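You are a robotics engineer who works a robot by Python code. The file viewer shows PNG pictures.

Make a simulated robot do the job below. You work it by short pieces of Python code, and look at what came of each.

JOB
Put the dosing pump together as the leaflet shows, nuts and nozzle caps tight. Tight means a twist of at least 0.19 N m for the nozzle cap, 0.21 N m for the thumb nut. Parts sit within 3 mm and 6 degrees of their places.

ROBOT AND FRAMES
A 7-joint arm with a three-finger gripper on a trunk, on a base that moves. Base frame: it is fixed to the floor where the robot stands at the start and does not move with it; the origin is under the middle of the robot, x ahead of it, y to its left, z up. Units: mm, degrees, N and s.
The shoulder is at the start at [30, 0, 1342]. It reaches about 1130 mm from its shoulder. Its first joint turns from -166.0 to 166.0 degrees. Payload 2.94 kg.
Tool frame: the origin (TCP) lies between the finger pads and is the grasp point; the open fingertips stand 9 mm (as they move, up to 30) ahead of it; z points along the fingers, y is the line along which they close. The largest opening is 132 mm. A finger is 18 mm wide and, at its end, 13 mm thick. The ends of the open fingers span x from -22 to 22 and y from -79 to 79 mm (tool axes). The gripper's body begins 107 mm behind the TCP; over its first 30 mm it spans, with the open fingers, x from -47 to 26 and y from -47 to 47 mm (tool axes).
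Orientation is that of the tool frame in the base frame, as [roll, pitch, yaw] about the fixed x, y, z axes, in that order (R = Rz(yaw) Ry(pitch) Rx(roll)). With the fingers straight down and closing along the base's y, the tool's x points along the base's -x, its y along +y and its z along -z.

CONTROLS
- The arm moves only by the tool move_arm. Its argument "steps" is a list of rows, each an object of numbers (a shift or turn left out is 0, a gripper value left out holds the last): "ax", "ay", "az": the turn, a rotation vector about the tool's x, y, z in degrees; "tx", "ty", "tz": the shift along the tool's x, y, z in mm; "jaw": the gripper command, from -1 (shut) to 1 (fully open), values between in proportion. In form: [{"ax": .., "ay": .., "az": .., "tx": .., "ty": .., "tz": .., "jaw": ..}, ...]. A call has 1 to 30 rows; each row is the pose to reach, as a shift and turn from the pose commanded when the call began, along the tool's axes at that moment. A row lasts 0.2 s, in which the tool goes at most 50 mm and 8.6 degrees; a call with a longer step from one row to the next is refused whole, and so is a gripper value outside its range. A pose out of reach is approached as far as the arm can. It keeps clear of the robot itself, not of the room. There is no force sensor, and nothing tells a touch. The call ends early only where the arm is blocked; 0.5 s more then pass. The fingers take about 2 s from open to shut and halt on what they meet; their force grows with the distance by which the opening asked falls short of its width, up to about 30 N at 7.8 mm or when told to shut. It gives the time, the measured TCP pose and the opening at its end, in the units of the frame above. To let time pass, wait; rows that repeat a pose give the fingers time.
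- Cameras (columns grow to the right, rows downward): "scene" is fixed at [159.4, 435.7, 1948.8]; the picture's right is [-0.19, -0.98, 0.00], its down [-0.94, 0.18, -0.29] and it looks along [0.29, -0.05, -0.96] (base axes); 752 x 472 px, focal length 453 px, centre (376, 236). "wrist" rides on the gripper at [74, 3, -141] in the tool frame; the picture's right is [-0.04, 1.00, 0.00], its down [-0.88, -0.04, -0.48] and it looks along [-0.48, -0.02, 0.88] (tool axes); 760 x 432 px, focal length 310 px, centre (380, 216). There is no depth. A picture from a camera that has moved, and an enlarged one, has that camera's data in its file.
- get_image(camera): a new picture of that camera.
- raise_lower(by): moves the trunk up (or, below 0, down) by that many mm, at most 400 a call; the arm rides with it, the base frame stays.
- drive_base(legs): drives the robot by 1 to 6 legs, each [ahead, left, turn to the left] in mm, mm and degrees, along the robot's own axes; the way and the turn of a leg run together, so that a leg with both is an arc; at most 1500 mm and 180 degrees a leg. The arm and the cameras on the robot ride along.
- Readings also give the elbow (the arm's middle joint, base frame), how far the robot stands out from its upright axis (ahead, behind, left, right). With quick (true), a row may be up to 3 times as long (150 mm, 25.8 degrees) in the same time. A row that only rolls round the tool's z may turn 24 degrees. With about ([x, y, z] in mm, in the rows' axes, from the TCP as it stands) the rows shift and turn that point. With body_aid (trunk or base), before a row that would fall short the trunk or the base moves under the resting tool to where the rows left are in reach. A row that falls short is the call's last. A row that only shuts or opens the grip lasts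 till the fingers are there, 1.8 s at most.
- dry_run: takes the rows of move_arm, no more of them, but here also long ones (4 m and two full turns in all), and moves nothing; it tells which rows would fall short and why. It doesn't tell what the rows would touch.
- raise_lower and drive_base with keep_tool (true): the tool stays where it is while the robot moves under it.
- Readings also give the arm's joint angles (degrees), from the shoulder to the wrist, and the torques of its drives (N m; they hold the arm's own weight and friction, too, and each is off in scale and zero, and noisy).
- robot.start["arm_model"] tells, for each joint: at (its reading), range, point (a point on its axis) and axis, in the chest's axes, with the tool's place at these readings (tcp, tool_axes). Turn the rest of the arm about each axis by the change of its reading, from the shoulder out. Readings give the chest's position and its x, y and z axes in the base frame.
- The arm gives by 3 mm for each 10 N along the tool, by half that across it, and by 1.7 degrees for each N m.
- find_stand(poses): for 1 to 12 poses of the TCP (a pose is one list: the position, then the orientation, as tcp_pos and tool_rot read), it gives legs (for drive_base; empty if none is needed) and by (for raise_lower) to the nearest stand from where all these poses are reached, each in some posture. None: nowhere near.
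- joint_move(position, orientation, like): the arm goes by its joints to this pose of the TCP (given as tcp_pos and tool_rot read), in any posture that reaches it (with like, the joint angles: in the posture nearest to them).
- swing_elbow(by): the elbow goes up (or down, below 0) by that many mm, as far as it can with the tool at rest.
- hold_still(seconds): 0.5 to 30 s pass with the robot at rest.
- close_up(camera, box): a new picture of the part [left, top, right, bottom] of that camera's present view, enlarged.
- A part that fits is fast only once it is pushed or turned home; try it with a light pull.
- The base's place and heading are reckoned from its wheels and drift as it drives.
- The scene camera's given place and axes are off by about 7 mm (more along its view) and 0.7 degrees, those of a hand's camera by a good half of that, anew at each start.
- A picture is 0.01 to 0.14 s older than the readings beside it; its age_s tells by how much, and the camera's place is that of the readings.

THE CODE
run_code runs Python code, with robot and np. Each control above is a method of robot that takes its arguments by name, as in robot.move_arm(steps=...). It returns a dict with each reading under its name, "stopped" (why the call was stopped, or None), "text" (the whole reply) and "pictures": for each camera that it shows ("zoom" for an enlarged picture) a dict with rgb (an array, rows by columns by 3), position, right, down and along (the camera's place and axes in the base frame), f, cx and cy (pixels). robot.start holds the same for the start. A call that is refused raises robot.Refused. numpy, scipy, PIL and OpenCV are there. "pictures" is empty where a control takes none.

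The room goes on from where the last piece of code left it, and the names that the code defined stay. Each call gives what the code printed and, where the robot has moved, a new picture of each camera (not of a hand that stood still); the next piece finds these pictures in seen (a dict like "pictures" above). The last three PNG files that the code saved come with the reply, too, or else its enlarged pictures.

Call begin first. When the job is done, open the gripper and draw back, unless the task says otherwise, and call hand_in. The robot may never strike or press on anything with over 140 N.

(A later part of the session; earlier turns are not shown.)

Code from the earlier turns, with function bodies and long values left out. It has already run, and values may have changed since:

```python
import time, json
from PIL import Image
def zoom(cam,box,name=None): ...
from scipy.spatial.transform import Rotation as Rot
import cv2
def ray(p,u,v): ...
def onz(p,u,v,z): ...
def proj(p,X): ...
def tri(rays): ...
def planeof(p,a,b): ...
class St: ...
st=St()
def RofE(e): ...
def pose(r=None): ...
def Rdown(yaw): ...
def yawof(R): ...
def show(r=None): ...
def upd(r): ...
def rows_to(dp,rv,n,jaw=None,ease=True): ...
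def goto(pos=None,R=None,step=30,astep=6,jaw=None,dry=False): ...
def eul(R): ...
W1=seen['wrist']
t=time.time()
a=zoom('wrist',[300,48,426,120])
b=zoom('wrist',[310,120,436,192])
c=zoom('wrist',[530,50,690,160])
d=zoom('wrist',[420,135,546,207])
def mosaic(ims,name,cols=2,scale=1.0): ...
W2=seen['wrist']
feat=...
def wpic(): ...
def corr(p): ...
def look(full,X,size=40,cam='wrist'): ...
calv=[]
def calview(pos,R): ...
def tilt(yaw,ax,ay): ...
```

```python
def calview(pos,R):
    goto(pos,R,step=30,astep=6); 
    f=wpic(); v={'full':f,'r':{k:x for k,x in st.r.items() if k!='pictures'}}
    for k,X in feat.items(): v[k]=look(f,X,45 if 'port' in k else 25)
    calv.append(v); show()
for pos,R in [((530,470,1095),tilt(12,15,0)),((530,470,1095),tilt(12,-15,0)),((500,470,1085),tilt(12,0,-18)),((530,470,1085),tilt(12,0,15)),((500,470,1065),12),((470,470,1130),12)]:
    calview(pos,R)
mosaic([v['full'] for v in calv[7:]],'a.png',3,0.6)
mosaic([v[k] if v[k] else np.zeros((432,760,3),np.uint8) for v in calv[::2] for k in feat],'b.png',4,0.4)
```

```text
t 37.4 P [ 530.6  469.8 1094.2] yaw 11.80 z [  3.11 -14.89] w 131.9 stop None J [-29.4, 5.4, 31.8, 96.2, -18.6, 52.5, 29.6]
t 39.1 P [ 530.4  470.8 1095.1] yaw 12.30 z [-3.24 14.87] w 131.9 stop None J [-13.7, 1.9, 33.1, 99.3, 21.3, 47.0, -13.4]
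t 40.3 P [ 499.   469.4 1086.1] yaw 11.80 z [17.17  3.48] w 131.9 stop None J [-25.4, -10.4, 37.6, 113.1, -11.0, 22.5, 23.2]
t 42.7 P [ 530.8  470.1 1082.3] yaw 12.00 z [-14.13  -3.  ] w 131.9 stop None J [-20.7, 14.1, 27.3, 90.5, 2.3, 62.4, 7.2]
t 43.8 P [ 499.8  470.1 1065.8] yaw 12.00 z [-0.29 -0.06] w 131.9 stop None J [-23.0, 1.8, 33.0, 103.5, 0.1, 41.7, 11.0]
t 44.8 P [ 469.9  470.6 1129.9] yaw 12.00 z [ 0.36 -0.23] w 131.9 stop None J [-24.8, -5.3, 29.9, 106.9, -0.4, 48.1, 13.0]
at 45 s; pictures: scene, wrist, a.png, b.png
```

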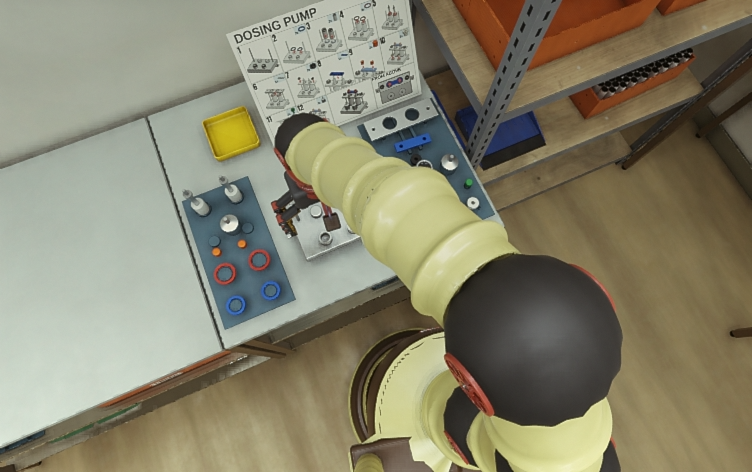

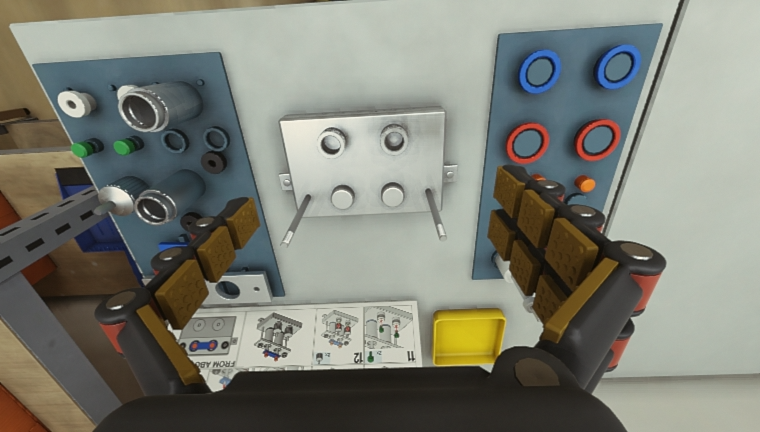

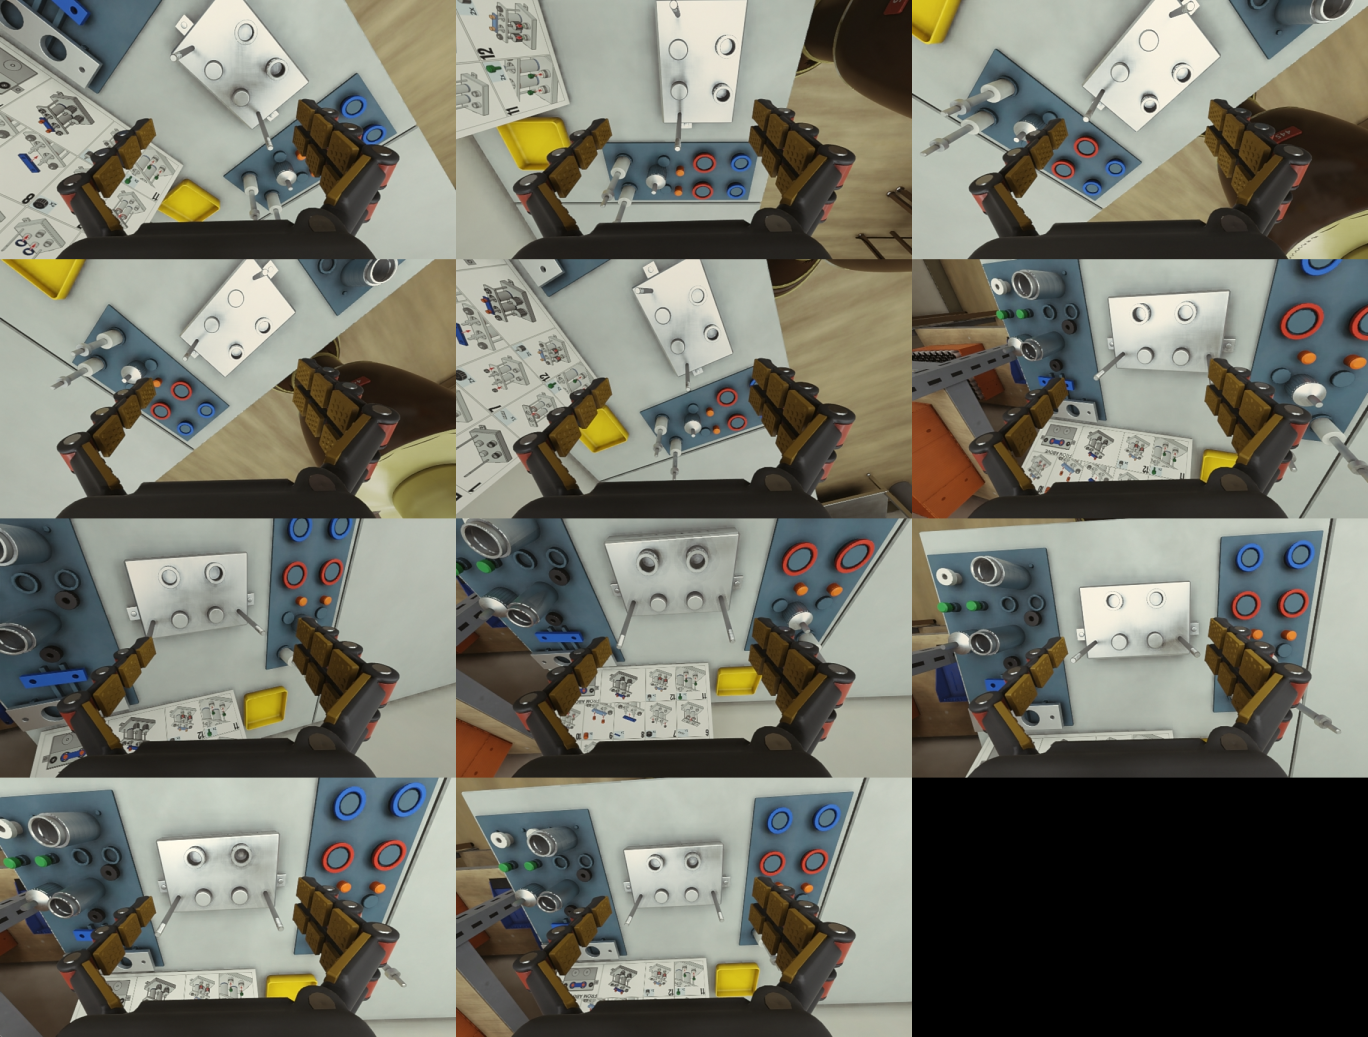

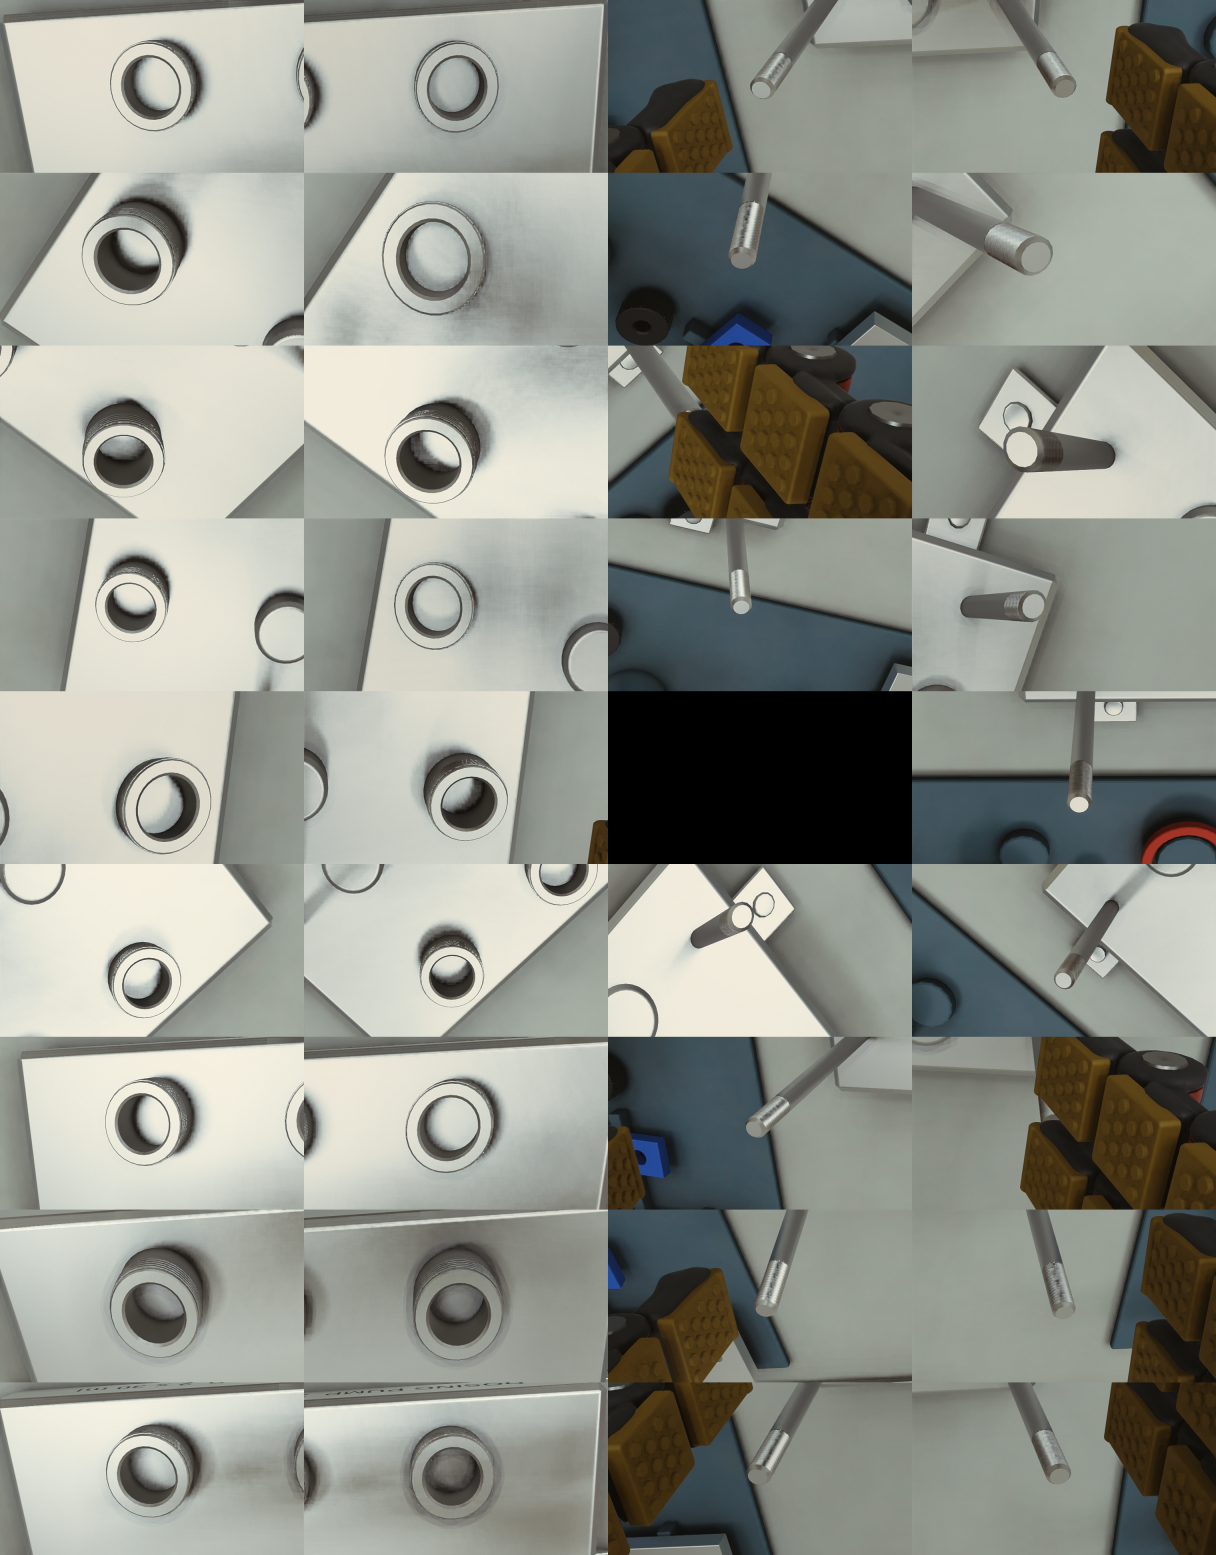

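```python
from scipy.ndimage import map_coordinates, gaussian_filter
from scipy.optimize import least_squares
def rectify(p,c,half,s=10,B=None):
    B=np.eye(3) if B is None else B
    n=int(half*s); g=np.arange(-n,n+1)/s
    X=np.asarray(c,float)+g[None,:,None]*B[:,0]+g[:,None,None]*B[:,1]
    uv=(proj(p,X)-0.5).astype(np.float32)
    im=cv2.remap(p['rgb'],uv[...,0],uv[...,1],cv2.INTER_CUBIC,borderMode=cv2.BORDER_REPLICATE)
    return im,n
def chan(im,ch):
    f=im.astype(np.float32)
    if ch is None: return f.mean(2)
    return f@np.array(ch,np.float32)
def findcirc(p,c,rr,pol=0,search=6,ch=None,s=10,band=0.5,B=None,arc=None,fixr=False,clip=6.):
    """circle in the plane through c; rr radius or (lo,hi); pol +1: brighter outside. returns centre3d, r, info"""
    B=np.eye(3) if B is None else B
    rs=[rr] if np.isscalar(rr) else np.arange(rr[0],rr[1]+1e-6,0.15)
    im,n=rectify(p,c,max(rs)+search+2.5,s,B)
    g=gaussian_filter(chan(im,ch),1.0); gy,gx=np.gradient(g)
    mag=np.hypot(gx,gy)+1e-6; k=np.tanh(mag/clip*2)/mag; gx2=gx*k; gy2=gy*k
    th=np.radians(np.arange(0,360,3.) if arc is None else np.arange(arc[0],arc[1],2.)); co,si=np.cos(th),np.sin(th)
    m=int(search*s); o=np.arange(-m,m+1,2 if search>1.6 else 1); best=(-9,)
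    for r in rs:
        xi=np.rint(r*s*co).astype(int);yi=np.rint(r*s*si).astype(int)
        acc=np.zeros((len(o),len(o)))
        for a,b,cc,ss in zip(xi,yi,co,si):
            ix=np.ix_(n+o+b,n+o+a); v=gx2[ix]*cc+gy2[ix]*ss
            acc+=v*pol if pol else np.abs(v)
        j,i=np.unravel_index(acc.argmax(),acc.shape)
        if acc[j,i]/len(th)>best[0]: best=(acc[j,i]/len(th),o[i]/s,o[j]/s,r)
    sc,x,y,r=best
    for it in range(3):
        d=np.arange(-band,band+1e-6,0.025); 
        xs=(x+(r+d[None])*co[:,None])*s+n; ys=(y+(r+d[None])*si[:,None])*s+n
        G=map_coordinates(gx,[ys,xs],order=1)*co[:,None]+map_coordinates(gy,[ys,xs],order=1)*si[:,None]
        G=G*pol if pol else np.abs(G)
        i=G.argmax(1); w=G[np.arange(len(th)),i]; ok=(i>0)&(i<len(d)-1)&(w>0.4)
        if ok.sum()<10: return None
        re=r+d[i]; px=(x+re*co)[ok];py=(y+re*si)[ok]
        r0=r
        f=lambda q:np.hypot(px-q[0],py-q[1])-(r0 if fixr else q[2])
        q=least_squares(f,[x,y,r],loss='cauchy',f_scale=0.06).x; x,y=q[:2]; r=r0 if fixr else q[2]
        res=f(q)
    inl=(np.abs(res)<0.15).sum()/len(th)
    vis=im.copy()
    for a in range(0,360,10): cv2.circle(vis,(int(round((n+(x+r*np.cos(np.radians(a)))*s)*16)),int(round((n+(y+r*np.sin(np.radians(a)))*s)*16))),16,(255,0,255),-1,cv2.LINE_AA,4)
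    C=np.asarray(c,float)+x*B[:,0]+y*B[:,1]
    return dict(c=C,r=r,score=sc,inl=inl,vis=vis,p=p,uv=proj(p,C))
obs=[];vs=[]
for i,v in enumerate(calv):
    for k,X in feat.items():
        if v[k] is None: continue
        f=findcirc(v[k],X,(8.8,10.4),+1,search=9) if 'port' in k else findcirc(v[k],X,(2.6,3.4),-1,search=9,band=0.3)
        if f: 
            print(i,k,f['c'],'r %.2f sc %.2f inl %.2f'%(f['r'],f['score'],f['inl'])); obs.append((i,k,f)); vs.append(cv2.resize(f['vis'],(180,180),interpolation=cv2.INTER_AREA))
mosaic(vs,'a.png',9)
```

```text
0 portR [504.1  416.77 912.95] r 10.73 sc 0.31 inl 0.85
0 portL [486.39 488.16 913.04] r 10.17 sc 0.25 inl 0.55
0 studR [ 582.46  392.56 1014.79] r 2.98 sc 0.97 inl 1.00
0 studL [ 549.27  546.96 1011.42] r 3.01 sc 0.71 inl 0.98
1 portR [502.3  415.97 912.95] r 10.80 sc 0.29 inl 0.82
1 portL [485.35 487.04 913.04] r 10.17 sc 0.26 inl 0.45
1 studR [ 582.58  383.42 1014.79] r 2.58 sc 0.42 inl 0.38
1 studL [ 549.98  554.39 1011.42] r 3.05 sc 0.26 inl 0.42
2 portR [499.14 409.89 912.95] r 10.96 sc 0.38 inl 0.70
2 portL [490.95 483.77 913.04] r 10.04 sc 0.21 inl 0.38
2 studR [ 578.51  387.62 1014.79] r 3.02 sc 0.71 inl 0.82
2 studL [ 544.58  541.94 1011.42] r 3.05 sc 0.99 inl 1.00
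3 portR [495.1  408.45 912.95] r 8.84 sc 0.35 inl 0.31
3 portL [477.72 482.7  913.04] r 10.14 sc 0.23 inl 0.26
3 studR [ 572.33  388.92 1014.79] r 2.98 sc 0.74 inl 0.87
3 studL [ 542.76  548.48 1011.42] r 2.98 sc 0.34 inl 0.32
4 portR [498.45 425.61 912.95] r 10.29 sc 0.26 inl 0.18
4 portL [490.81 490.08 913.04] r 8.73 sc 0.39 inl 0.30
4 studR [ 576.6   399.63 1014.79] r 2.94 sc 0.36 inl 0.45
4 studL [ 542.58  553.04 1011.42] r 2.48 sc 0.53 inl 0.39
5 portR [499.86 425.66 912.95] r 9.29 sc 0.23 inl 0.21
5 portL [491.85 489.02 913.04] r 8.83 sc 0.35 inl 0.28
5 studR [ 571.93  393.08 1014.79] r 3.02 sc 1.00 inl 1.00
5 studL [ 541.43  551.37 1011.42] r 2.90 sc 0.57 inl 0.41
6 portR [495.68 411.03 912.95] r 10.86 sc 0.39 inl 0.57
6 portL [479.19 483.34 913.04] r 10.71 sc 0.26 inl 0.72
6 studR [ 575.39  388.57 1014.79] r 3.01 sc 1.00 inl 1.00
6 studL [ 541.28  542.09 1011.42] r 3.04 sc 1.00 inl 1.00
7 portR [497.79 426.12 912.95] r 9.33 sc 0.19 inl 0.28
7 portL [482.67 497.09 913.04] r 10.29 sc 0.34 inl 0.43
7 studR [ 580.59  398.31 1014.79] r 3.01 sc 1.00 inl 1.00
7 studL [ 546.1   554.57 1011.42] r 3.08 sc 1.00 inl 1.00
8 portR [494.92 425.62 912.95] r 10.79 sc 0.31 inl 0.88
8 portL [492.42 485.08 913.04] r 8.49 sc 0.36 inl 0.38
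8 studL [ 541.57  556.01 1011.42] r 3.10 sc 0.48 inl 1.00
9 portR [509.17 426.06 912.95] r 9.10 sc 0.18 inl 0.26
9 portL [490.37 489.39 913.04] r 8.97 sc 0.43 inl 0.19
9 studL [ 545.15  552.65 1011.42] r 2.56 sc 0.45 inl 0.42
10 portR [494.63 425.04 912.95] r 8.79 sc 0.22 inl 0.25
10 portL [494.45 493.16 913.04] r 8.64 sc 0.39 inl 0.20
10 studR [ 573.2   394.79 1014.79] r 2.76 sc 0.99 inl 0.97
10 studL [ 540.54  537.41 1011.42] r 2.85 sc 0.70 inl 0.72
11 portR [500.98 425.84 912.95] r 10.53 sc 0.18 inl 0.34
11 portL [484.65 497.19 913.04] r 9.43 sc 0.32 inl 0.34
11 studR [ 581.19  400.56 1014.79] r 3.01 sc 1.00 inl 1.00
11 studL [ 544.5   544.68 1011.42] r 2.65 sc 0.49 inl 0.58
12 portR [505.32 413.44 912.95] r 10.78 sc 0.35 inl 0.82
12 portL [486.69 487.02 913.04] r 10.38 sc 0.42 inl 0.52
12 studR [ 584.02  389.9  1014.79] r 3.01 sc 0.90 inl 0.94
12 studL [ 544.42  540.95 1011.42] r 2.67 sc 0.44 inl 0.61
13 portR [500.54 421.92 912.95] r 10.09 sc 0.33 inl 0.51
13 portL [486.02 494.03 913.04] r 10.70 sc 0.35 inl 0.81
13 studR [ 578.25  388.76 1014.79] r 2.61 sc 0.46 inl 0.38
13 studL [ 547.75  550.29 1011.42] r 3.01 sc 0.91 inl 0.97
14 portR [510.49 418.23 912.95] r 10.98 sc 0.32 inl 0.68
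14 portL [492.82 491.06 913.04] r 10.57 sc 0.37 inl 0.32
14 studR [ 582.27  394.95 1014.79] r 2.72 sc 0.59 inl 0.49
14 studL [ 541.88  541.97 1011.42] r 2.66 sc 0.48 inl 0.41
15 portR [499.44 415.45 912.95] r 10.64 sc 0.34 inl 0.88
15 portL [483.11 487.79 913.04] r 10.64 sc 0.24 inl 0.70
15 studR [ 578.09  391.8  1014.79] r 2.97 sc 0.98 inl 1.00
15 studL [ 544.8   544.66 1011.42] r 3.01 sc 0.83 inl 0.94
16 portR [507.1  415.65 912.95] r 10.76 sc 0.33 inl 0.77
16 portL [488.48 487.48 913.04] r 9.86 sc 0.43 inl 0.36
16 studR [ 584.4   391.41 1014.79] r 2.99 sc 0.78 inl 0.97
16 studL [ 551.84  546.19 1011.42] r 3.02 sc 0.63 inl 0.78
17 portR [504.65 415.37 912.95] r 10.69 sc 0.36 inl 0.75
17 portL [486.46 487.89 913.04] r 10.12 sc 0.38 inl 0.38
17 studR [ 581.78  390.89 1014.79] r 2.98 sc 0.61 inl 0.78
17 studL [ 549.36  545.47 1011.42] r 3.02 sc 0.75 inl 0.88
at 45 s; pictures: a.png
```

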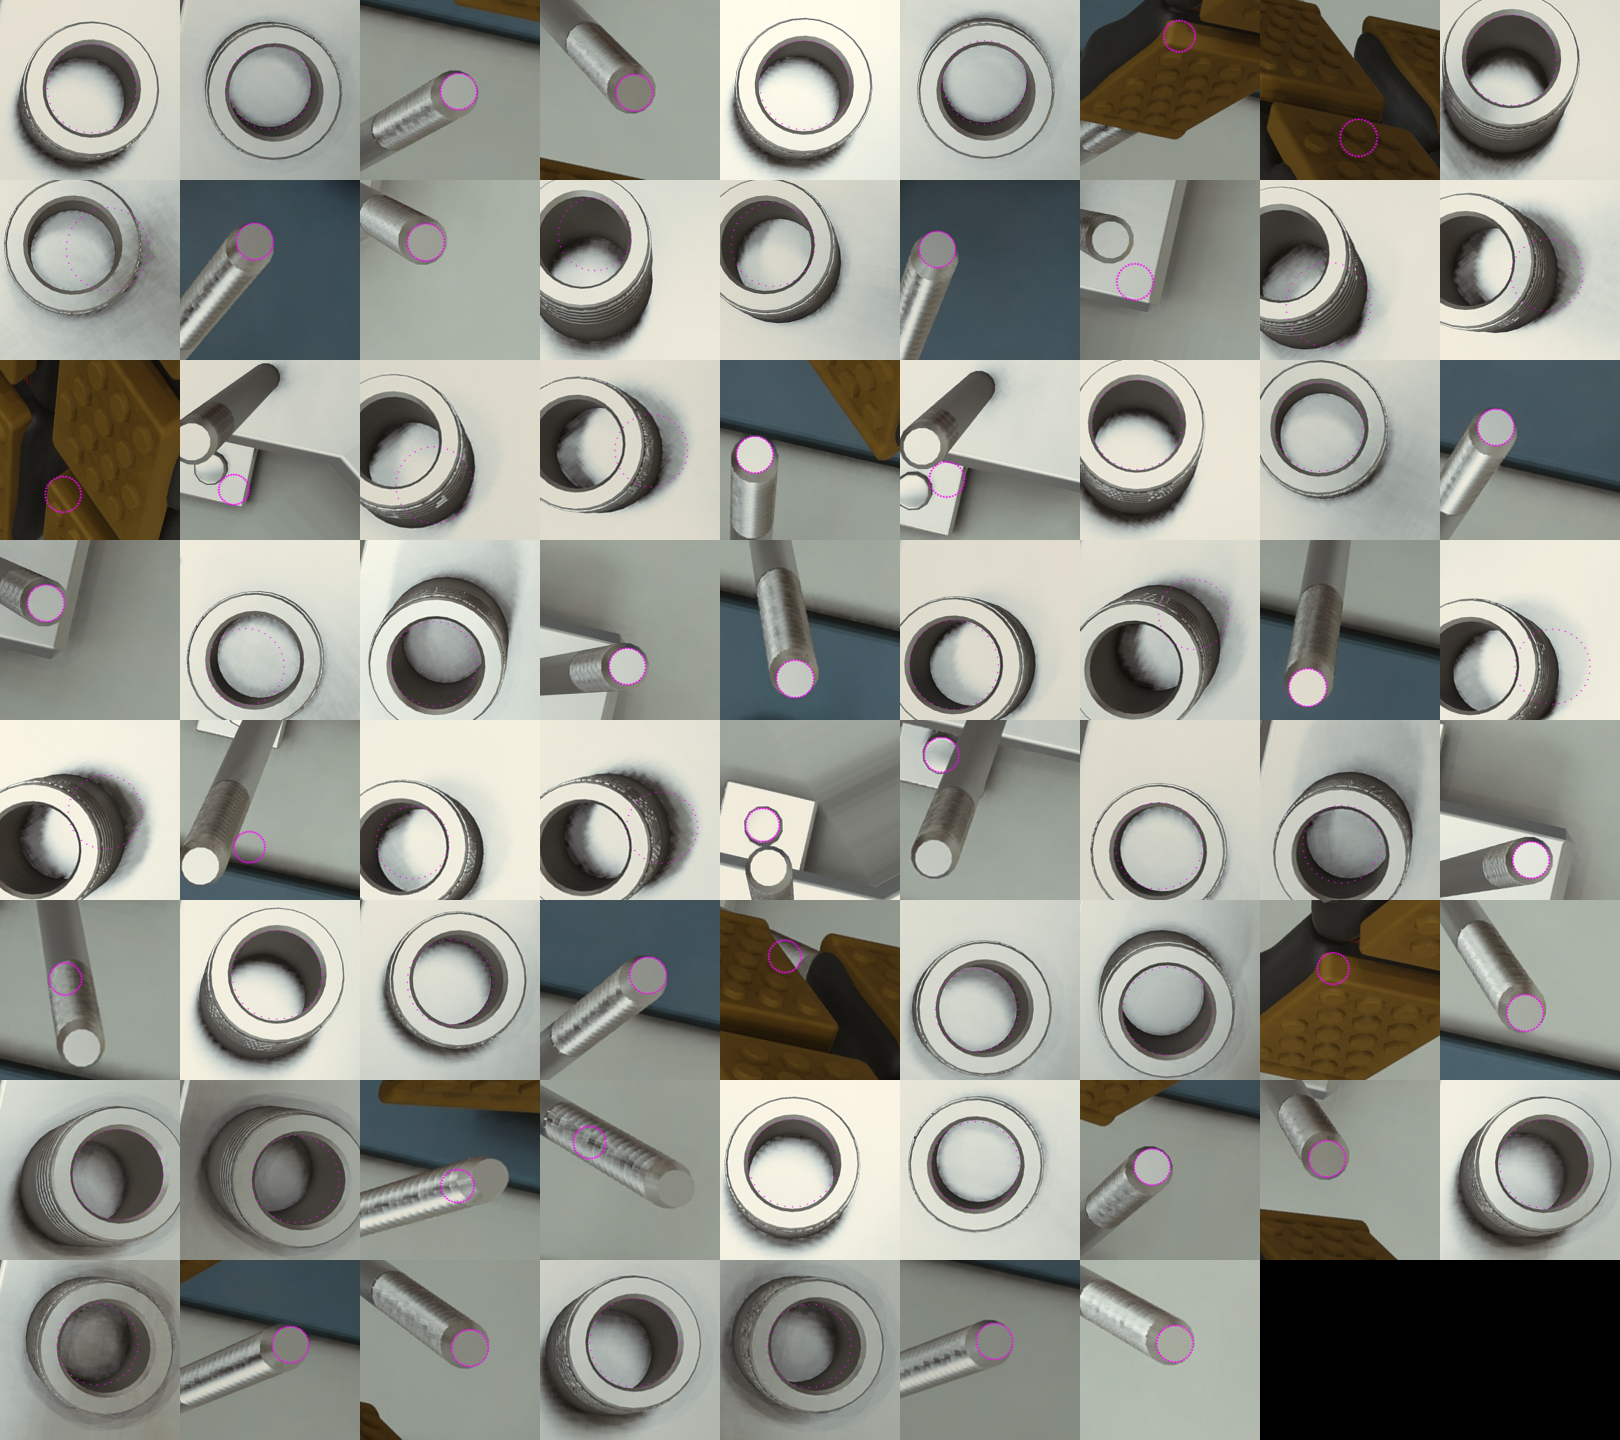

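```python
obs=[]
for i,v in enumerate(calv):
    for k,X in feat.items():
        if v[k] is None: continue
        f=findcirc(v[k],X,(10.65,11.1),+1,search=15) if 'port' in k else findcirc(v[k],X,3.0,-1,search=15,band=0.3)
        if f and f['inl']>0.75 and f['score']>0.6: obs.append((i,k,f))
print(len(obs),[(i,k,round(f['r'],2)) for i,k,f in obs])
def camR(p): 
    R=np.array([p['right'],p['down'],p['along']],float).T; U,_,V=np.linalg.svd(R); return U@V
def applyD(p,D):
    R=camR(p); R2=R@Rot.from_rotvec(D[3:6],degrees=True).as_matrix()
    q=dict(p); q['position']=np.array(p['position'])+R@D[:3]; q['right'],q['down'],q['along']=R2.T
    if len(D)>6: q['f']=p['f']*(1+D[6]/100)
    return q
keys=list(feat)
def resid(x,nD=6):
    out=[]
    for i,k,f in obs:
        q=applyD(f['p'],x[12:]); X=x[:12].reshape(4,3)[keys.index(k)]
        d=(X-q['position'])@q['along']
        out+=list((proj(q,X)-f['uv'])*d/q['f'])
    return np.array(out)
for nD in (6,7):
    x0=np.r_[np.concatenate([feat[k] for k in keys]),np.zeros(nD)]
    sol=least_squares(resid,x0,loss='soft_l1',f_scale=0.3); print(sol.x[:12].reshape(4,3),sol.x[12:]); res=resid(sol.x).reshape(-1,2); print(res.std(0))
    if nD==6: sol6=sol; res6=res
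for (i,k,f),e in zip(obs,res6): print(i,k,e)
```

```text
32 [(0, 'studR', np.float64(2.98)), (0, 'studL', np.float64(3.01)), (1, 'portR', np.float64(10.8)), (2, 'portR', np.float64(10.84)), (2, 'studR', np.float64(3.02)), (2, 'studL', np.float64(3.05)), (3, 'studR', np.float64(2.98)), (3, 'studL', np.float64(3.03)), (4, 'studL', np.float64(3.06)), (5, 'studR', np.float64(3.02)), (5, 'studL', np.float64(3.03)), (6, 'studR', np.float64(3.01)), (6, 'studL', np.float64(3.04)), (7, 'studR', np.float64(3.01)), (7, 'studL', np.float64(3.08)), (8, 'portR', np.float64(10.79)), (8, 'portL', np.float64(10.81)), (8, 'studL', np.float64(3.1)), (9, 'portR', np.float64(10.75)), (9, 'studL', np.float64(3.07)), (10, 'studR', np.float64(2.99)), (10, 'studL', np.float64(3.02)), (11, 'studR', np.float64(3.01)), (11, 'studL', np.float64(3.07)), (12, 'studR', np.float64(3.01)), (13, 'studL', np.float64(3.01)), (15, 'studR', np.float64(2.97)), (15, 'studL', np.float64(3.01)), (16, 'studR', np.float64(2.99)), (16, 'studL', np.float64(3.02)), (17, 'studR', np.float64(2.98)), (17, 'studL', np.float64(3.02))]
[[ 496.95  420.67  940.72]
 [ 482.27  486.2   948.43]
 [ 576.62  397.08 1028.93]
 [ 540.14  546.56 1029.53]] [  3.01   0.94 -11.61  -0.1    0.31  -0.75]
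[0.87 0.72]
[[ 497.63  421.41  941.95]
 [ 592.87  383.99 1345.42]
 [ 575.99  398.12 1029.1 ]
 [ 540.31  545.75 1029.46]] [  2.9    3.35 -16.39   0.51   0.3   -0.68   3.6 ]
[0.74 0.82]
0 studR [-0.1  -0.25]
0 studL [-0.43 -0.37]
1 portR [0.05 0.25]
2 portR [-0.6  -0.34]
2 studR [ 0.76 -0.29]
2 studL [0.75 0.3 ]
3 studR [1.19 0.34]
3 studL [ 0.41 -0.42]
4 studL [-1.67 -0.09]
5 studR [-1.63  0.56]
5 studL [-1.89  1.43]
6 studR [ 0.4  -0.32]
6 studL [-0.   0.6]
7 studR [-1.17  0.97]
7 studL [-1.82  0.2 ]
8 portR [-0.2   1.08]
8 portL [-0. -0.]
8 studL [-1.43  0.09]
9 portR [ 0.95 -0.37]
9 studL [-0.26 -0.53]
10 studR [0.84 0.03]
10 studL [0.48 0.85]
11 studR [ 0.26 -1.05]
11 studL [ 0.5  -2.22]
12 studR [-1.29 -0.22]
13 studL [-0.11 -0.17]
15 studR [-0.18  0.56]
15 studL [ 0.15 -0.04]
16 studR [ 0.47 -1.06]
16 studL [ 0.4  -0.88]
17 studR [0.85 0.86]
17 studL [-0.71  0.83]
at 45 s; pictures: none, as the robot has not moved
```

```python
vs=[];pf={}
for i,v in enumerate(calv):
    for k in ('portR','portL'):
        if v[k] is None: continue
        f=findcirc(v[k],feat[k],(10.5,11.6),+1,search=15); pf[i,k]=f
        print(i,k,f['c'],'r %.2f sc %.2f inl %.2f'%(f['r'],f['score'],f['inl']))
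        if i in(0,4,10): vs.append(f['vis'])
mosaic(vs,'a.png',3)
```

```text
0 portR [503.85 417.4  912.95] r 11.30 sc 0.71 inl 0.58
0 portL [487.55 488.86 913.04] r 11.34 sc 0.70 inl 0.57
1 portR [502.08 416.62 912.95] r 11.38 sc 0.75 inl 0.56
1 portL [485.89 488.52 913.04] r 11.42 sc 0.73 inl 0.56
2 portR [499.08 410.3  912.95] r 11.31 sc 0.78 inl 0.57
2 portL [482.75 483.42 913.04] r 11.46 sc 0.70 inl 0.57
3 portR [492.25 410.53 912.95] r 11.17 sc 0.75 inl 0.61
3 portL [476.29 483.32 913.04] r 11.30 sc 0.74 inl 0.57
4 portR [497.21 426.69 912.95] r 10.16 sc 0.26 inl 0.18
4 portL [471.79 486.78 913.04] r 11.27 sc 0.76 inl 0.62
5 portR [490.34 415.39 912.95] r 11.17 sc 0.76 inl 0.59
5 portL [474.41 487.42 913.04] r 11.19 sc 0.74 inl 0.61
6 portR [495.7  411.47 912.95] r 11.23 sc 0.80 inl 0.61
6 portL [479.61 483.93 913.04] r 11.33 sc 0.72 inl 0.54
7 portR [500.38 424.04 912.95] r 11.39 sc 0.77 inl 0.58
7 portL [483.49 496.81 913.04] r 11.29 sc 0.74 inl 0.58
8 portR [495.56 425.72 912.95] r 11.32 sc 0.78 inl 0.57
8 portL [478.46 498.11 913.04] r 11.26 sc 0.76 inl 0.58
9 portR [489.82 426.09 912.95] r 11.24 sc 0.73 inl 0.58
9 portL [473.35 498.43 913.04] r 11.21 sc 0.80 inl 0.59
10 portR [491.64 426.08 912.95] r 11.78 sc 0.90 inl 1.00
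10 portL [475.28 498.03 913.04] r 11.78 sc 0.87 inl 1.00
11 portR [501.3  426.94 912.95] r 11.32 sc 0.74 inl 0.57
11 portL [484.8  499.3  913.04] r 11.27 sc 0.76 inl 0.57
12 portR [505.   413.94 912.95] r 11.27 sc 0.76 inl 0.57
12 portL [488.17 486.3  913.04] r 11.42 sc 0.72 inl 0.56
13 portR [501.75 421.72 912.95] r 11.28 sc 0.72 inl 0.57
13 portL [485.93 493.37 913.04] r 11.25 sc 0.74 inl 0.58
14 portR [510.17 418.34 912.95] r 11.26 sc 0.79 inl 0.59
14 portL [493.59 491.23 913.04] r 11.32 sc 0.73 inl 0.57
15 portR [499.51 416.15 912.95] r 11.23 sc 0.75 inl 0.60
15 portL [483.72 487.37 913.04] r 11.28 sc 0.73 inl 0.57
16 portR [506.57 415.97 912.95] r 11.27 sc 0.72 inl 0.57
16 portL [489.96 488.2  913.04] r 11.33 sc 0.67 inl 0.57
17 portR [504.11 415.69 912.95] r 11.20 sc 0.77 inl 0.61
17 portL [487.7  487.81 913.04] r 11.26 sc 0.73 inl 0.56
at 45 s; pictures: a.png
```

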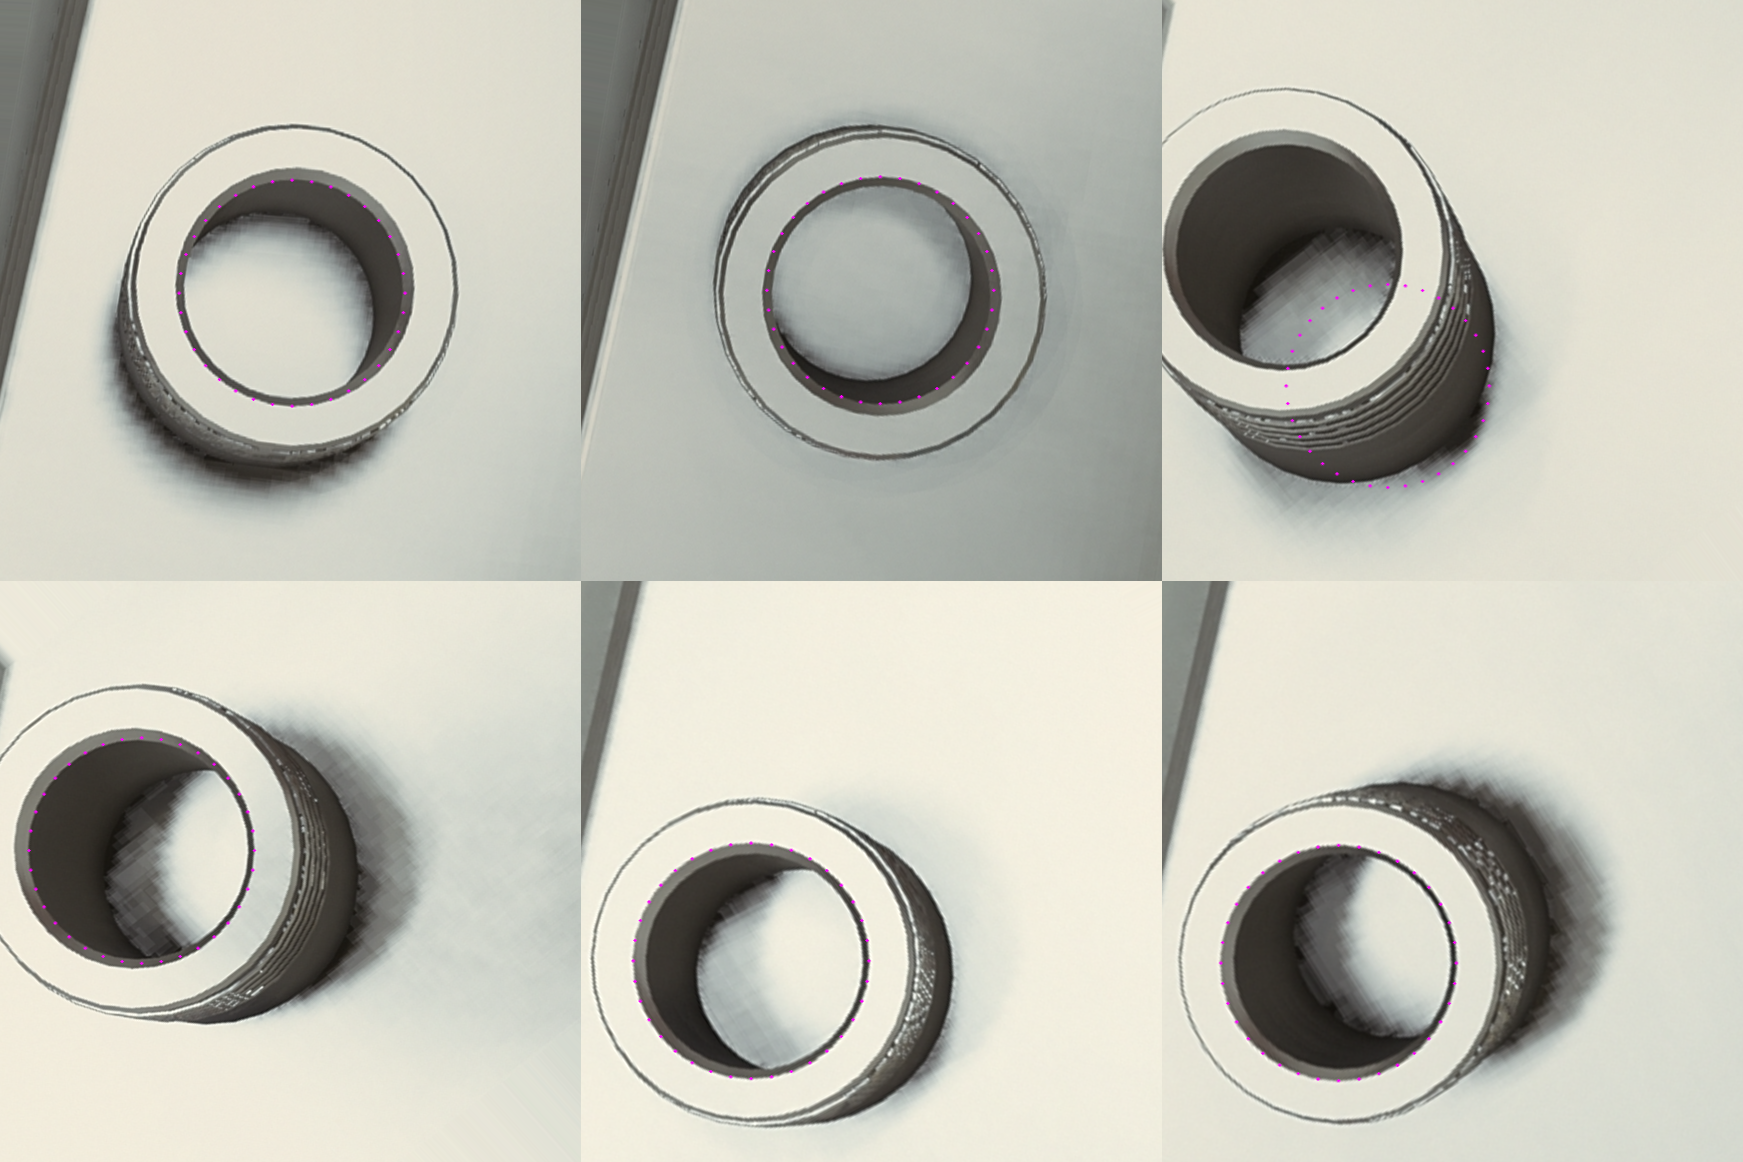

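```python
obs=[o for o in obs if 'stud' in o[1]]
for (i,k),f0 in pf.items():
    c=f0['c'] if f0['score']>0.5 else feat[k]+[-14,-2,0]
    f=findcirc(calv[i][k],c,(11.7,12.2),+1,search=2 if f0['score']>0.5 else 6,band=0.3)
    print(i,k,f['c'],'r %.2f sc %.2f inl %.2f'%(f['r'],f['score'],f['inl']))
    if f['inl']>0.85: obs.append((i,k,f))
obs.sort(key=lambda o:o[:2])
for nD in (6,7):
    x0=np.r_[np.concatenate([feat[k] for k in keys]),np.zeros(nD)]
    sol=least_squares(resid,x0,loss='soft_l1',f_scale=0.5); print(sol.x[:12].reshape(4,3),sol.x[12:]); res=resid(sol.x).reshape(-1,2); print(res.std(0))
    if nD==6: sol6=sol; res6=res
for i in range(len(calv)): print(i,[(k,np.round(e,2).tolist()) for (j,k,f),e in zip(obs,res6) if j==i])
```

```text
0 portR [504.13 416.8  912.95] r 11.91 sc 1.00 inl 1.00
0 portL [487.71 489.48 913.04] r 11.93 sc 1.00 inl 1.00
1 portR [502.31 415.98 912.95] r 12.00 sc 1.00 inl 1.00
1 portL [485.7  489.16 913.04] r 12.02 sc 1.00 inl 1.00
2 portR [499.18 409.52 912.95] r 12.03 sc 1.00 inl 1.00
2 portL [482.5  482.83 913.04] r 12.03 sc 1.00 inl 1.00
3 portR [492.09 409.7  912.95] r 11.96 sc 1.00 inl 1.00
3 portL [475.83 482.76 913.04] r 11.95 sc 1.00 inl 1.00
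4 portR [486.7  413.1  912.95] r 12.00 sc 1.00 inl 1.00
4 portL [471.03 486.57 913.04] r 11.98 sc 1.00 inl 1.00
5 portR [489.84 414.8  912.95] r 11.86 sc 1.00 inl 1.00
5 portL [473.69 487.33 913.04] r 11.84 sc 1.00 inl 1.00
6 portR [495.68 410.72 912.95] r 11.89 sc 1.00 inl 1.00
6 portL [479.24 483.41 913.04] r 11.90 sc 1.00 inl 1.00
7 portR [499.95 424.5  912.95] r 11.97 sc 1.00 inl 1.00
7 portL [483.23 497.52 913.04] r 11.98 sc 1.00 inl 1.00
8 portR [494.86 425.62 912.95] r 11.97 sc 1.00 inl 1.00
8 portL [477.84 498.6  913.04] r 11.98 sc 1.00 inl 1.00
9 portR [489.1  425.88 912.95] r 11.92 sc 1.00 inl 1.00
9 portL [472.61 498.66 913.04] r 11.92 sc 1.00 inl 1.00
10 portR [491.64 426.08 912.95] r 11.78 sc 1.00 inl 1.00
10 portL [475.28 498.03 913.04] r 11.78 sc 1.00 inl 1.00
11 portR [500.77 427.24 912.95] r 11.87 sc 1.00 inl 1.00
11 portL [484.35 499.85 913.04] r 11.90 sc 1.00 inl 1.00
12 portR [505.43 413.33 912.95] r 11.97 sc 1.00 inl 1.00
12 portL [488.82 486.36 913.04] r 11.98 sc 1.00 inl 1.00
13 portR [502.38 421.59 912.95] r 11.87 sc 1.00 inl 1.00
13 portL [486.04 494.07 913.04] r 11.90 sc 1.00 inl 1.00
14 portR [510.96 418.09 912.95] r 12.05 sc 0.90 inl 0.94
14 portL [494.37 491.47 913.04] r 12.07 sc 0.95 inl 0.99
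15 portR [499.44 415.5  912.95] r 11.82 sc 1.00 inl 1.00
15 portL [483.2  487.7  913.04] r 11.83 sc 1.00 inl 1.00
16 portR [507.22 415.6  912.95] r 11.97 sc 1.00 inl 1.00
16 portL [490.65 488.47 913.04] r 12.00 sc 0.93 inl 0.99
17 portR [504.81 415.37 912.95] r 11.91 sc 1.00 inl 1.00
17 portL [488.43 487.98 913.04] r 11.93 sc 1.00 inl 1.00
[[ 497.58  421.25  938.51]
 [ 481.18  489.65  938.07]
 [ 576.28  397.3  1027.03]
 [ 540.02  546.11 1027.86]] [ 3.18  0.15 -8.85 -0.05  0.23 -0.75]
[0.81 0.86]
[[ 497.75  421.62  938.97]
 [ 481.45  489.54  938.58]
 [ 576.19  397.61 1027.07]
 [ 540.19  545.98 1027.75]] [  3.04   1.86 -13.05   0.35   0.25  -0.72   2.32]
[0.76 0.9 ]
0 [('portL', [-0.07, -0.78]), ('portR', [-0.09, -0.77]), ('studL', [-0.25, -0.46]), ('studR', [-0.07, -0.44])]
1 [('portL', [0.74, 0.75]), ('portR', [0.54, 0.7])]
2 [('portL', [0.63, -0.61]), ('portR', [0.37, -0.49]), ('studL', [0.87, 0.16]), ('studR', [0.62, -0.22])]
3 [('portL', [0.0, 0.02]), ('portR', [0.21, 0.52]), ('studL', [0.38, -0.52]), ('studR', [1.2, 0.55])]
4 [('portL', [-0.83, -0.14]), ('portR', [-0.29, -0.44]), ('studL', [-1.76, -0.12])]
5 [('portL', [-1.57, 0.62]), ('portR', [-1.7, 0.49]), ('studL', [-1.82, 1.49]), ('studR', [-1.53, 0.6])]
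6 [('portL', [0.52, 0.04]), ('portR', [0.51, -0.22]), ('studL', [0.07, 0.5]), ('studR', [0.47, -0.37])]
7 [('portL', [-1.12, 0.52]), ('portR', [-0.69, 0.65]), ('studL', [-1.44, 0.17]), ('studR', [-0.98, 0.66])]
8 [('portL', [-1.27, 0.64]), ('portR', [-0.7, 1.16]), ('studL', [-1.12, 0.11])]
9 [('portL', [0.15, -1.07]), ('portR', [0.41, -0.94]), ('studL', [-0.08, -0.53])]
10 [('portL', [0.77, 0.07]), ('portR', [0.96, 0.29]), ('studL', [0.84, 0.8]), ('studR', [1.12, -0.04])]
11 [('portL', [0.56, -2.48]), ('portR', [0.78, -2.08]), ('studL', [0.78, -2.34]), ('studR', [0.55, -1.25])]
12 [('portL', [-1.12, -0.07]), ('portR', [-0.97, -0.14]), ('studR', [-0.66, -0.36])]
13 [('portL', [-0.68, -0.34]), ('portR', [-0.64, -0.24]), ('studL', [-0.49, -0.15])]
14 [('portL', [-0.78, 0.3]), ('portR', [-0.8, 0.4])]
15 [('portL', [-0.01, 0.03]), ('portR', [-0.18, 0.06]), ('studL', [0.27, 0.42]), ('studR', [-0.08, 0.9])]
16 [('portL', [0.68, -1.12]), ('portR', [0.51, -1.14]), ('studL', [0.54, -0.67]), ('studR', [0.44, -1.03])]
17 [('portL', [-0.05, 1.86]), ('portR', [0.6, 1.92]), ('studL', [-0.6, 1.03]), ('studR', [1.0, 0.89])]
at 45 s; pictures: none, as the robot has not moved
```

```python
# nominal mount from logs
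Ms=[];ts=[]
for v in calv:
    P,R=pose(v['r']); Ms.append(R.T@camR(v['full'])); ts.append(R.T@(v['full']['position']-P))
Mn=Rot.from_matrix(Ms).mean().as_matrix(); tn=np.mean(ts,0)
print(tn,np.std(ts,0),np.std([Rot.from_matrix(Mn.T@M).as_rotvec(degrees=True) for M in Ms],0)); print(np.round(Mn,4).tolist())
def toolpose_from_pic(p):
    R=camR(p)@Mn.T; return p['position']-R@tn,R
def campic(p,P,R,t,M):
    q=dict(p); q['position']=P+R@t; q['right'],q['down'],q['along']=(R@M).T; return q
nv=len(calv); TP=[toolpose_from_pic(v['full']) for v in calv]
def unpack(x):
    return x[:12].reshape(4,3),tn+x[12:15],Rot.from_rotvec(x[15:18],degrees=True).as_matrix()@Mn,x[18:20],x[20:].reshape(nv,6)
def resid2(x,sp=0.5,sr=0.15):
    X,t,M,rad,E=unpack(x); out=[]
    for i,k,f in obs:
        P,R=TP[i]; q=campic(f['p'],P+E[i,:3],Rot.from_rotvec(E[i,3:],degrees=True).as_matrix()@R,t,M)
        Xk=X[keys.index(k)]; d=(Xk-q['position'])@q['along']
        out+=list((proj(q,Xk)-f['uv'])*d/q['f']/0.04)
        d0=(f['c']-f['p']['position'])@f['p']['along']
        out.append((f['r']*d/d0-rad['stud' in k and 1 or 0])/0.02)
    out+=list((E[:,:3]/sp).ravel())+list((E[:,3:]/sr).ravel())+list(x[12:15]/4)+list(x[15:18]/0.4)
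    return np.array(out)
x0=np.r_[sol6.x[:12],np.zeros(6),11.4,3,np.zeros(nv*6)]
s2=least_squares(resid2,x0); X,t,M,rad,E=unpack(s2.x)
print(X,t,s2.x[15:18],rad); print(E); print(E.std(0)); rr=resid2(s2.x)[:len(obs)*3].reshape(-1,3); print(rr.std(0))
C=np.linalg.inv(s2.jac.T@s2.jac); print(np.sqrt(np.diag(C))[:20])
```

```text
[  74.2     3.09 -140.6 ] [1.05 0.76 0.74] [0.07 0.07 0.07]
[[-0.0428, -0.8789, -0.4752], [0.9991, -0.0376, -0.0204], [0.0, -0.4756, 0.8797]]
[[ 496.74  420.34  934.41]
 [ 480.41  490.07  934.42]
 [ 576.1   395.94 1025.73]
 [ 540.71  547.05 1025.8 ]] [  77.8     6.59 -149.97] [ 0.13  0.29 -0.44] [11.45  2.97]
[[-0.35 -0.29 -0.18  0.06  0.06  0.  ]
 [ 0.46  0.51  0.14  0.04 -0.07 -0.05]
 [ 0.09  0.66 -0.18  0.07  0.04 -0.09]
 [ 0.53  0.71  1.13 -0.21  0.01  0.17]
 [ 0.19  0.74  0.31 -0.    0.07  0.53]
 [-1.95 -0.46  0.47  0.08 -0.01  0.07]
 [ 0.44 -0.39 -0.5  -0.02 -0.04 -0.02]
 [ 1.41 -0.36 -0.91  0.03  0.07 -0.14]
 [ 0.89  0.55 -0.86  0.11  0.04 -0.35]
 [ 0.8  -0.68  0.31 -0.05  0.06 -0.01]
 [-1.3  -0.74  1.84  0.04 -0.08 -0.06]
 [-0.74 -0.26 -1.41 -0.27  0.12  0.03]
 [-0.29 -0.69 -0.41 -0.03 -0.08 -0.01]
 [-0.01 -0.37  0.24 -0.18 -0.06 -0.04]
 [-0.3  -0.48  0.04 -0.13  0.07 -0.05]
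 [ 0.35  0.38  0.95  0.01 -0.01  0.06]
 [-1.68  0.55 -0.05  0.05  0.08 -0.06]
 [ 1.46  0.62 -0.92  0.1  -0.04  0.05]]
[0.93 0.55 0.78 0.11 0.06 0.16]
[0.23 0.25 0.83]
[0.27 0.26 1.11 0.22 0.24 1.11 0.35 0.33 1.02 0.32 0.27 1.02 0.31 0.31 1.12 0.04 0.05 0.21 0.04 0.01]
at 45 s; pictures: none, as the robot has not moved
```

```python
AM=robot.start['arm_model']
def fk(r):
    q=np.array(r['joint angles'])-np.array(AM['at']); P=np.array(AM['tcp'],float); R=np.array(AM['tool_axes'],float).T
    for j in range(6,-1,-1):
        a=np.array(AM['axis'][j]);a=a/np.linalg.norm(a); Q=Rot.from_rotvec(a*q[j],degrees=True).as_matrix(); o=np.array(AM['point'][j])
        P=o+Q@(P-o);R=Q@R
    Cx=np.array(r['chest axes']).T
    return np.array(r['chest position'])+Cx@P,Cx@R
TPp=[toolpose_from_pic(v['full']) for v in calv]; TPr=[pose(v['r']) for v in calv]; TPf=[fk(v['r']) for v in calv]
for name,TP in (('pic',TPp),('read',TPr),('fk',TPf)):
    s2=least_squares(resid2,x0); X,t,M,rad,E=unpack(s2.x)
    print(name,X.ravel(),t,s2.x[15:18],rad,'\n  ',E.std(0))
    if name=='read': print(E)
for a,b,c in zip(TPp,TPr,TPf): print(a[0]-b[0],Rot.from_matrix(a[1]@b[1].T).as_rotvec(degrees=True),c[0]-b[0],Rot.from_matrix(c[1]@b[1].T).as_rotvec(degrees=True))
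```

```text
pic [ 496.74  420.34  934.41  480.41  490.07  934.42  576.1   395.94 1025.73  540.71  547.05 1025.8 ] [  77.8     6.59 -149.97] [ 0.13  0.29 -0.44] [11.45  2.97] 
   [0.93 0.55 0.78 0.11 0.06 0.16]
read [ 496.86  420.66  932.31  481.08  490.47  932.32  576.01  395.64 1023.49  541.81  546.99 1023.52] [  77.69    7.02 -147.68] [ 0.1   0.26 -0.01] [11.45  2.97] 
   [0.79 0.62 0.87 0.12 0.09 0.14]
[[ 1.2  -0.27 -0.53  0.04  0.05 -0.05]
 [ 0.34  0.5  -0.87  0.06 -0.15  0.02]
 [-0.88  1.47  0.05  0.    0.06  0.04]
 [ 0.79  1.13  0.91 -0.23 -0.    0.13]
 [ 0.09 -0.13 -0.    0.05  0.04  0.42]
 [-1.7  -0.28  1.01  0.03 -0.12 -0.03]
 [ 0.71 -1.17 -1.48  0.09 -0.01  0.03]
 [-0.26 -0.8   0.99  0.09  0.11 -0.13]
 [ 0.84 -0.27 -0.45  0.02  0.11 -0.28]
 [ 0.81  0.02 -0.07 -0.    0.09 -0.05]
 [-1.41 -0.36  1.57  0.12 -0.06 -0.03]
 [ 0.28  0.55 -0.94 -0.29  0.11 -0.04]
 [-0.53  0.17 -0.36 -0.    0.1   0.07]
 [-0.5  -0.43  0.65 -0.28 -0.07 -0.1 ]
 [ 0.27  0.14 -0.6   0.03 -0.08 -0.05]
 [ 0.08  0.32  1.02 -0.07  0.15  0.12]
 [-0.72 -0.32  0.49 -0.03 -0.07 -0.07]
 [ 0.6  -0.28 -1.38  0.07 -0.05 -0.02]]
fk [ 492.85  420.17  937.61  476.94  489.58  937.63  571.25  395.5  1028.77  536.77  545.86 1028.83] [  76.92    7.19 -147.86] [ 0.12  0.32 -0.17] [11.39  2.95] 
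   [0.91 0.45 0.67 0.12 0.08 0.15]
[ 1.21  0.   -0.33] [-0.01 -0.02 -0.05] [-3.99 -1.07  3.76] [ 0.02 -0.17  0.  ]
[-0.37  0.1  -1.18] [ 0.02 -0.04  0.08] [-4.31 -0.46  3.13] [ 0.04 -0.3  -0.02]
[-1.39  0.72  0.25] [-0.07 -0.02  0.14] [-7.23  0.35  3.79] [ 0.   -0.14  0.08]
[-0.25  0.26 -0.2 ] [-0.03 -0.05 -0.03] [-5.91  0.28  4.91] [ 0.1  -0.34  0.04]
[-0.7  -1.04 -0.26] [ 0.04 -0.07 -0.11] [-6.04 -0.09  4.38] [ 0.08 -0.29 -0.05]
[-0.33  0.05  0.58] [-0.07 -0.13 -0.09] [-4.49 -0.09  4.35] [-0.01 -0.25 -0.01]
[-0.12 -1.06 -0.95] [0.12 0.01 0.06] [-3.76 -2.64  2.64] [ 0.18 -0.38  0.02]
[-2.09 -0.15  2.06] [0.06 0.   0.  ] [-4.63 -1.83  5.17] [ 0.14 -0.33 -0.02]
[-0.67 -0.77  0.62] [-0.02  0.06  0.08] [-3.03 -1.93  3.97] [ 0.03 -0.23  0.14]
[-0.75  0.91 -0.49] [-0.03  0.04 -0.  ] [-4.6  -1.55  3.2 ] [ 0.02 -0.24 -0.08]
[-0.82  0.44 -0.21] [0.07 0.04 0.04] [-6.45 -0.46  3.41] [ 0.06 -0.15 -0.03]
[0.5  1.01 0.57] [-0.02 -0.01 -0.07] [-5.49 -0.37  2.96] [ 0.01 -0.19 -0.1 ]
[-0.56  0.31  0.22] [0.03 0.03 0.09] [-5.65 -0.69  3.67] [ 0.06 -0.28  0.14]
[-1.14  0.36  0.61] [-0.1   0.03 -0.06] [-5.35 -1.07  4.63] [ 0.03 -0.34 -0.08]
[ 1.43  1.38 -0.8 ] [-0.06  0.05 -0.09] [-3.42 -1.26  2.94] [ 0.09 -0.31 -0.08]
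[-1.21 -0.27  0.15] [-0.17  0.12  0.08] [-5.31 -0.42  4.1 ] [-0.13 -0.19  0.15]
[ 0.59 -1.24  0.61] [-0.04 -0.16  0.01] [-5.46 -2.06  4.34] [ 0.05 -0.35 -0.12]
[-1.26 -1.57 -0.36] [ 0.02 -0.02 -0.05] [-4.69 -1.22  3.79] [ 0.06 -0.23  0.02]
at 45 s; pictures: none, as the robot has not moved
```

```python
def jaw(j,n=1):
    st.jaw=j
    return upd(robot.move_arm(steps=[{'jaw':float(j)}]*n))
fing={}
for j in (1,0.5,0,-0.3,-0.5,-0.7,-0.85,-1):
    r=jaw(j); w0=r['gripper_width']; r=upd(robot.hold_still(seconds=0.5)); f=wpic(); z=zoom('wrist',[190,90,570,306]); fing[j]=(r['gripper_width'],f,z); print(j,w0,r['gripper_width'],r['clock'],r['tcp_pos'])
mosaic([v[2] for v in fing.values()],'a.png',2)
```

```text
1 131.9 131.9 45.8 [470.0, 470.8, 1129.7]
0.5 98.7 98.7 47.9 [470.4, 469.5, 1129.3]
0 65.6 66.1 49.3 [470.5, 469.8, 1129.6]
-0.3 45.7 45.7 50.6 [470.4, 469.6, 1129.4]
-0.5 32.7 32.7 52.0 [470.4, 470.0, 1129.7]
-0.7 20.2 20.2 53.2 [470.3, 469.8, 1129.4]
-0.85 10.0 10.0 54.5 [469.0, 470.7, 1130.4]
-1 0.1 0.1 56.2 [471.8, 470.3, 1128.9]
at 56 s; pictures: scene, wrist, a.png
```

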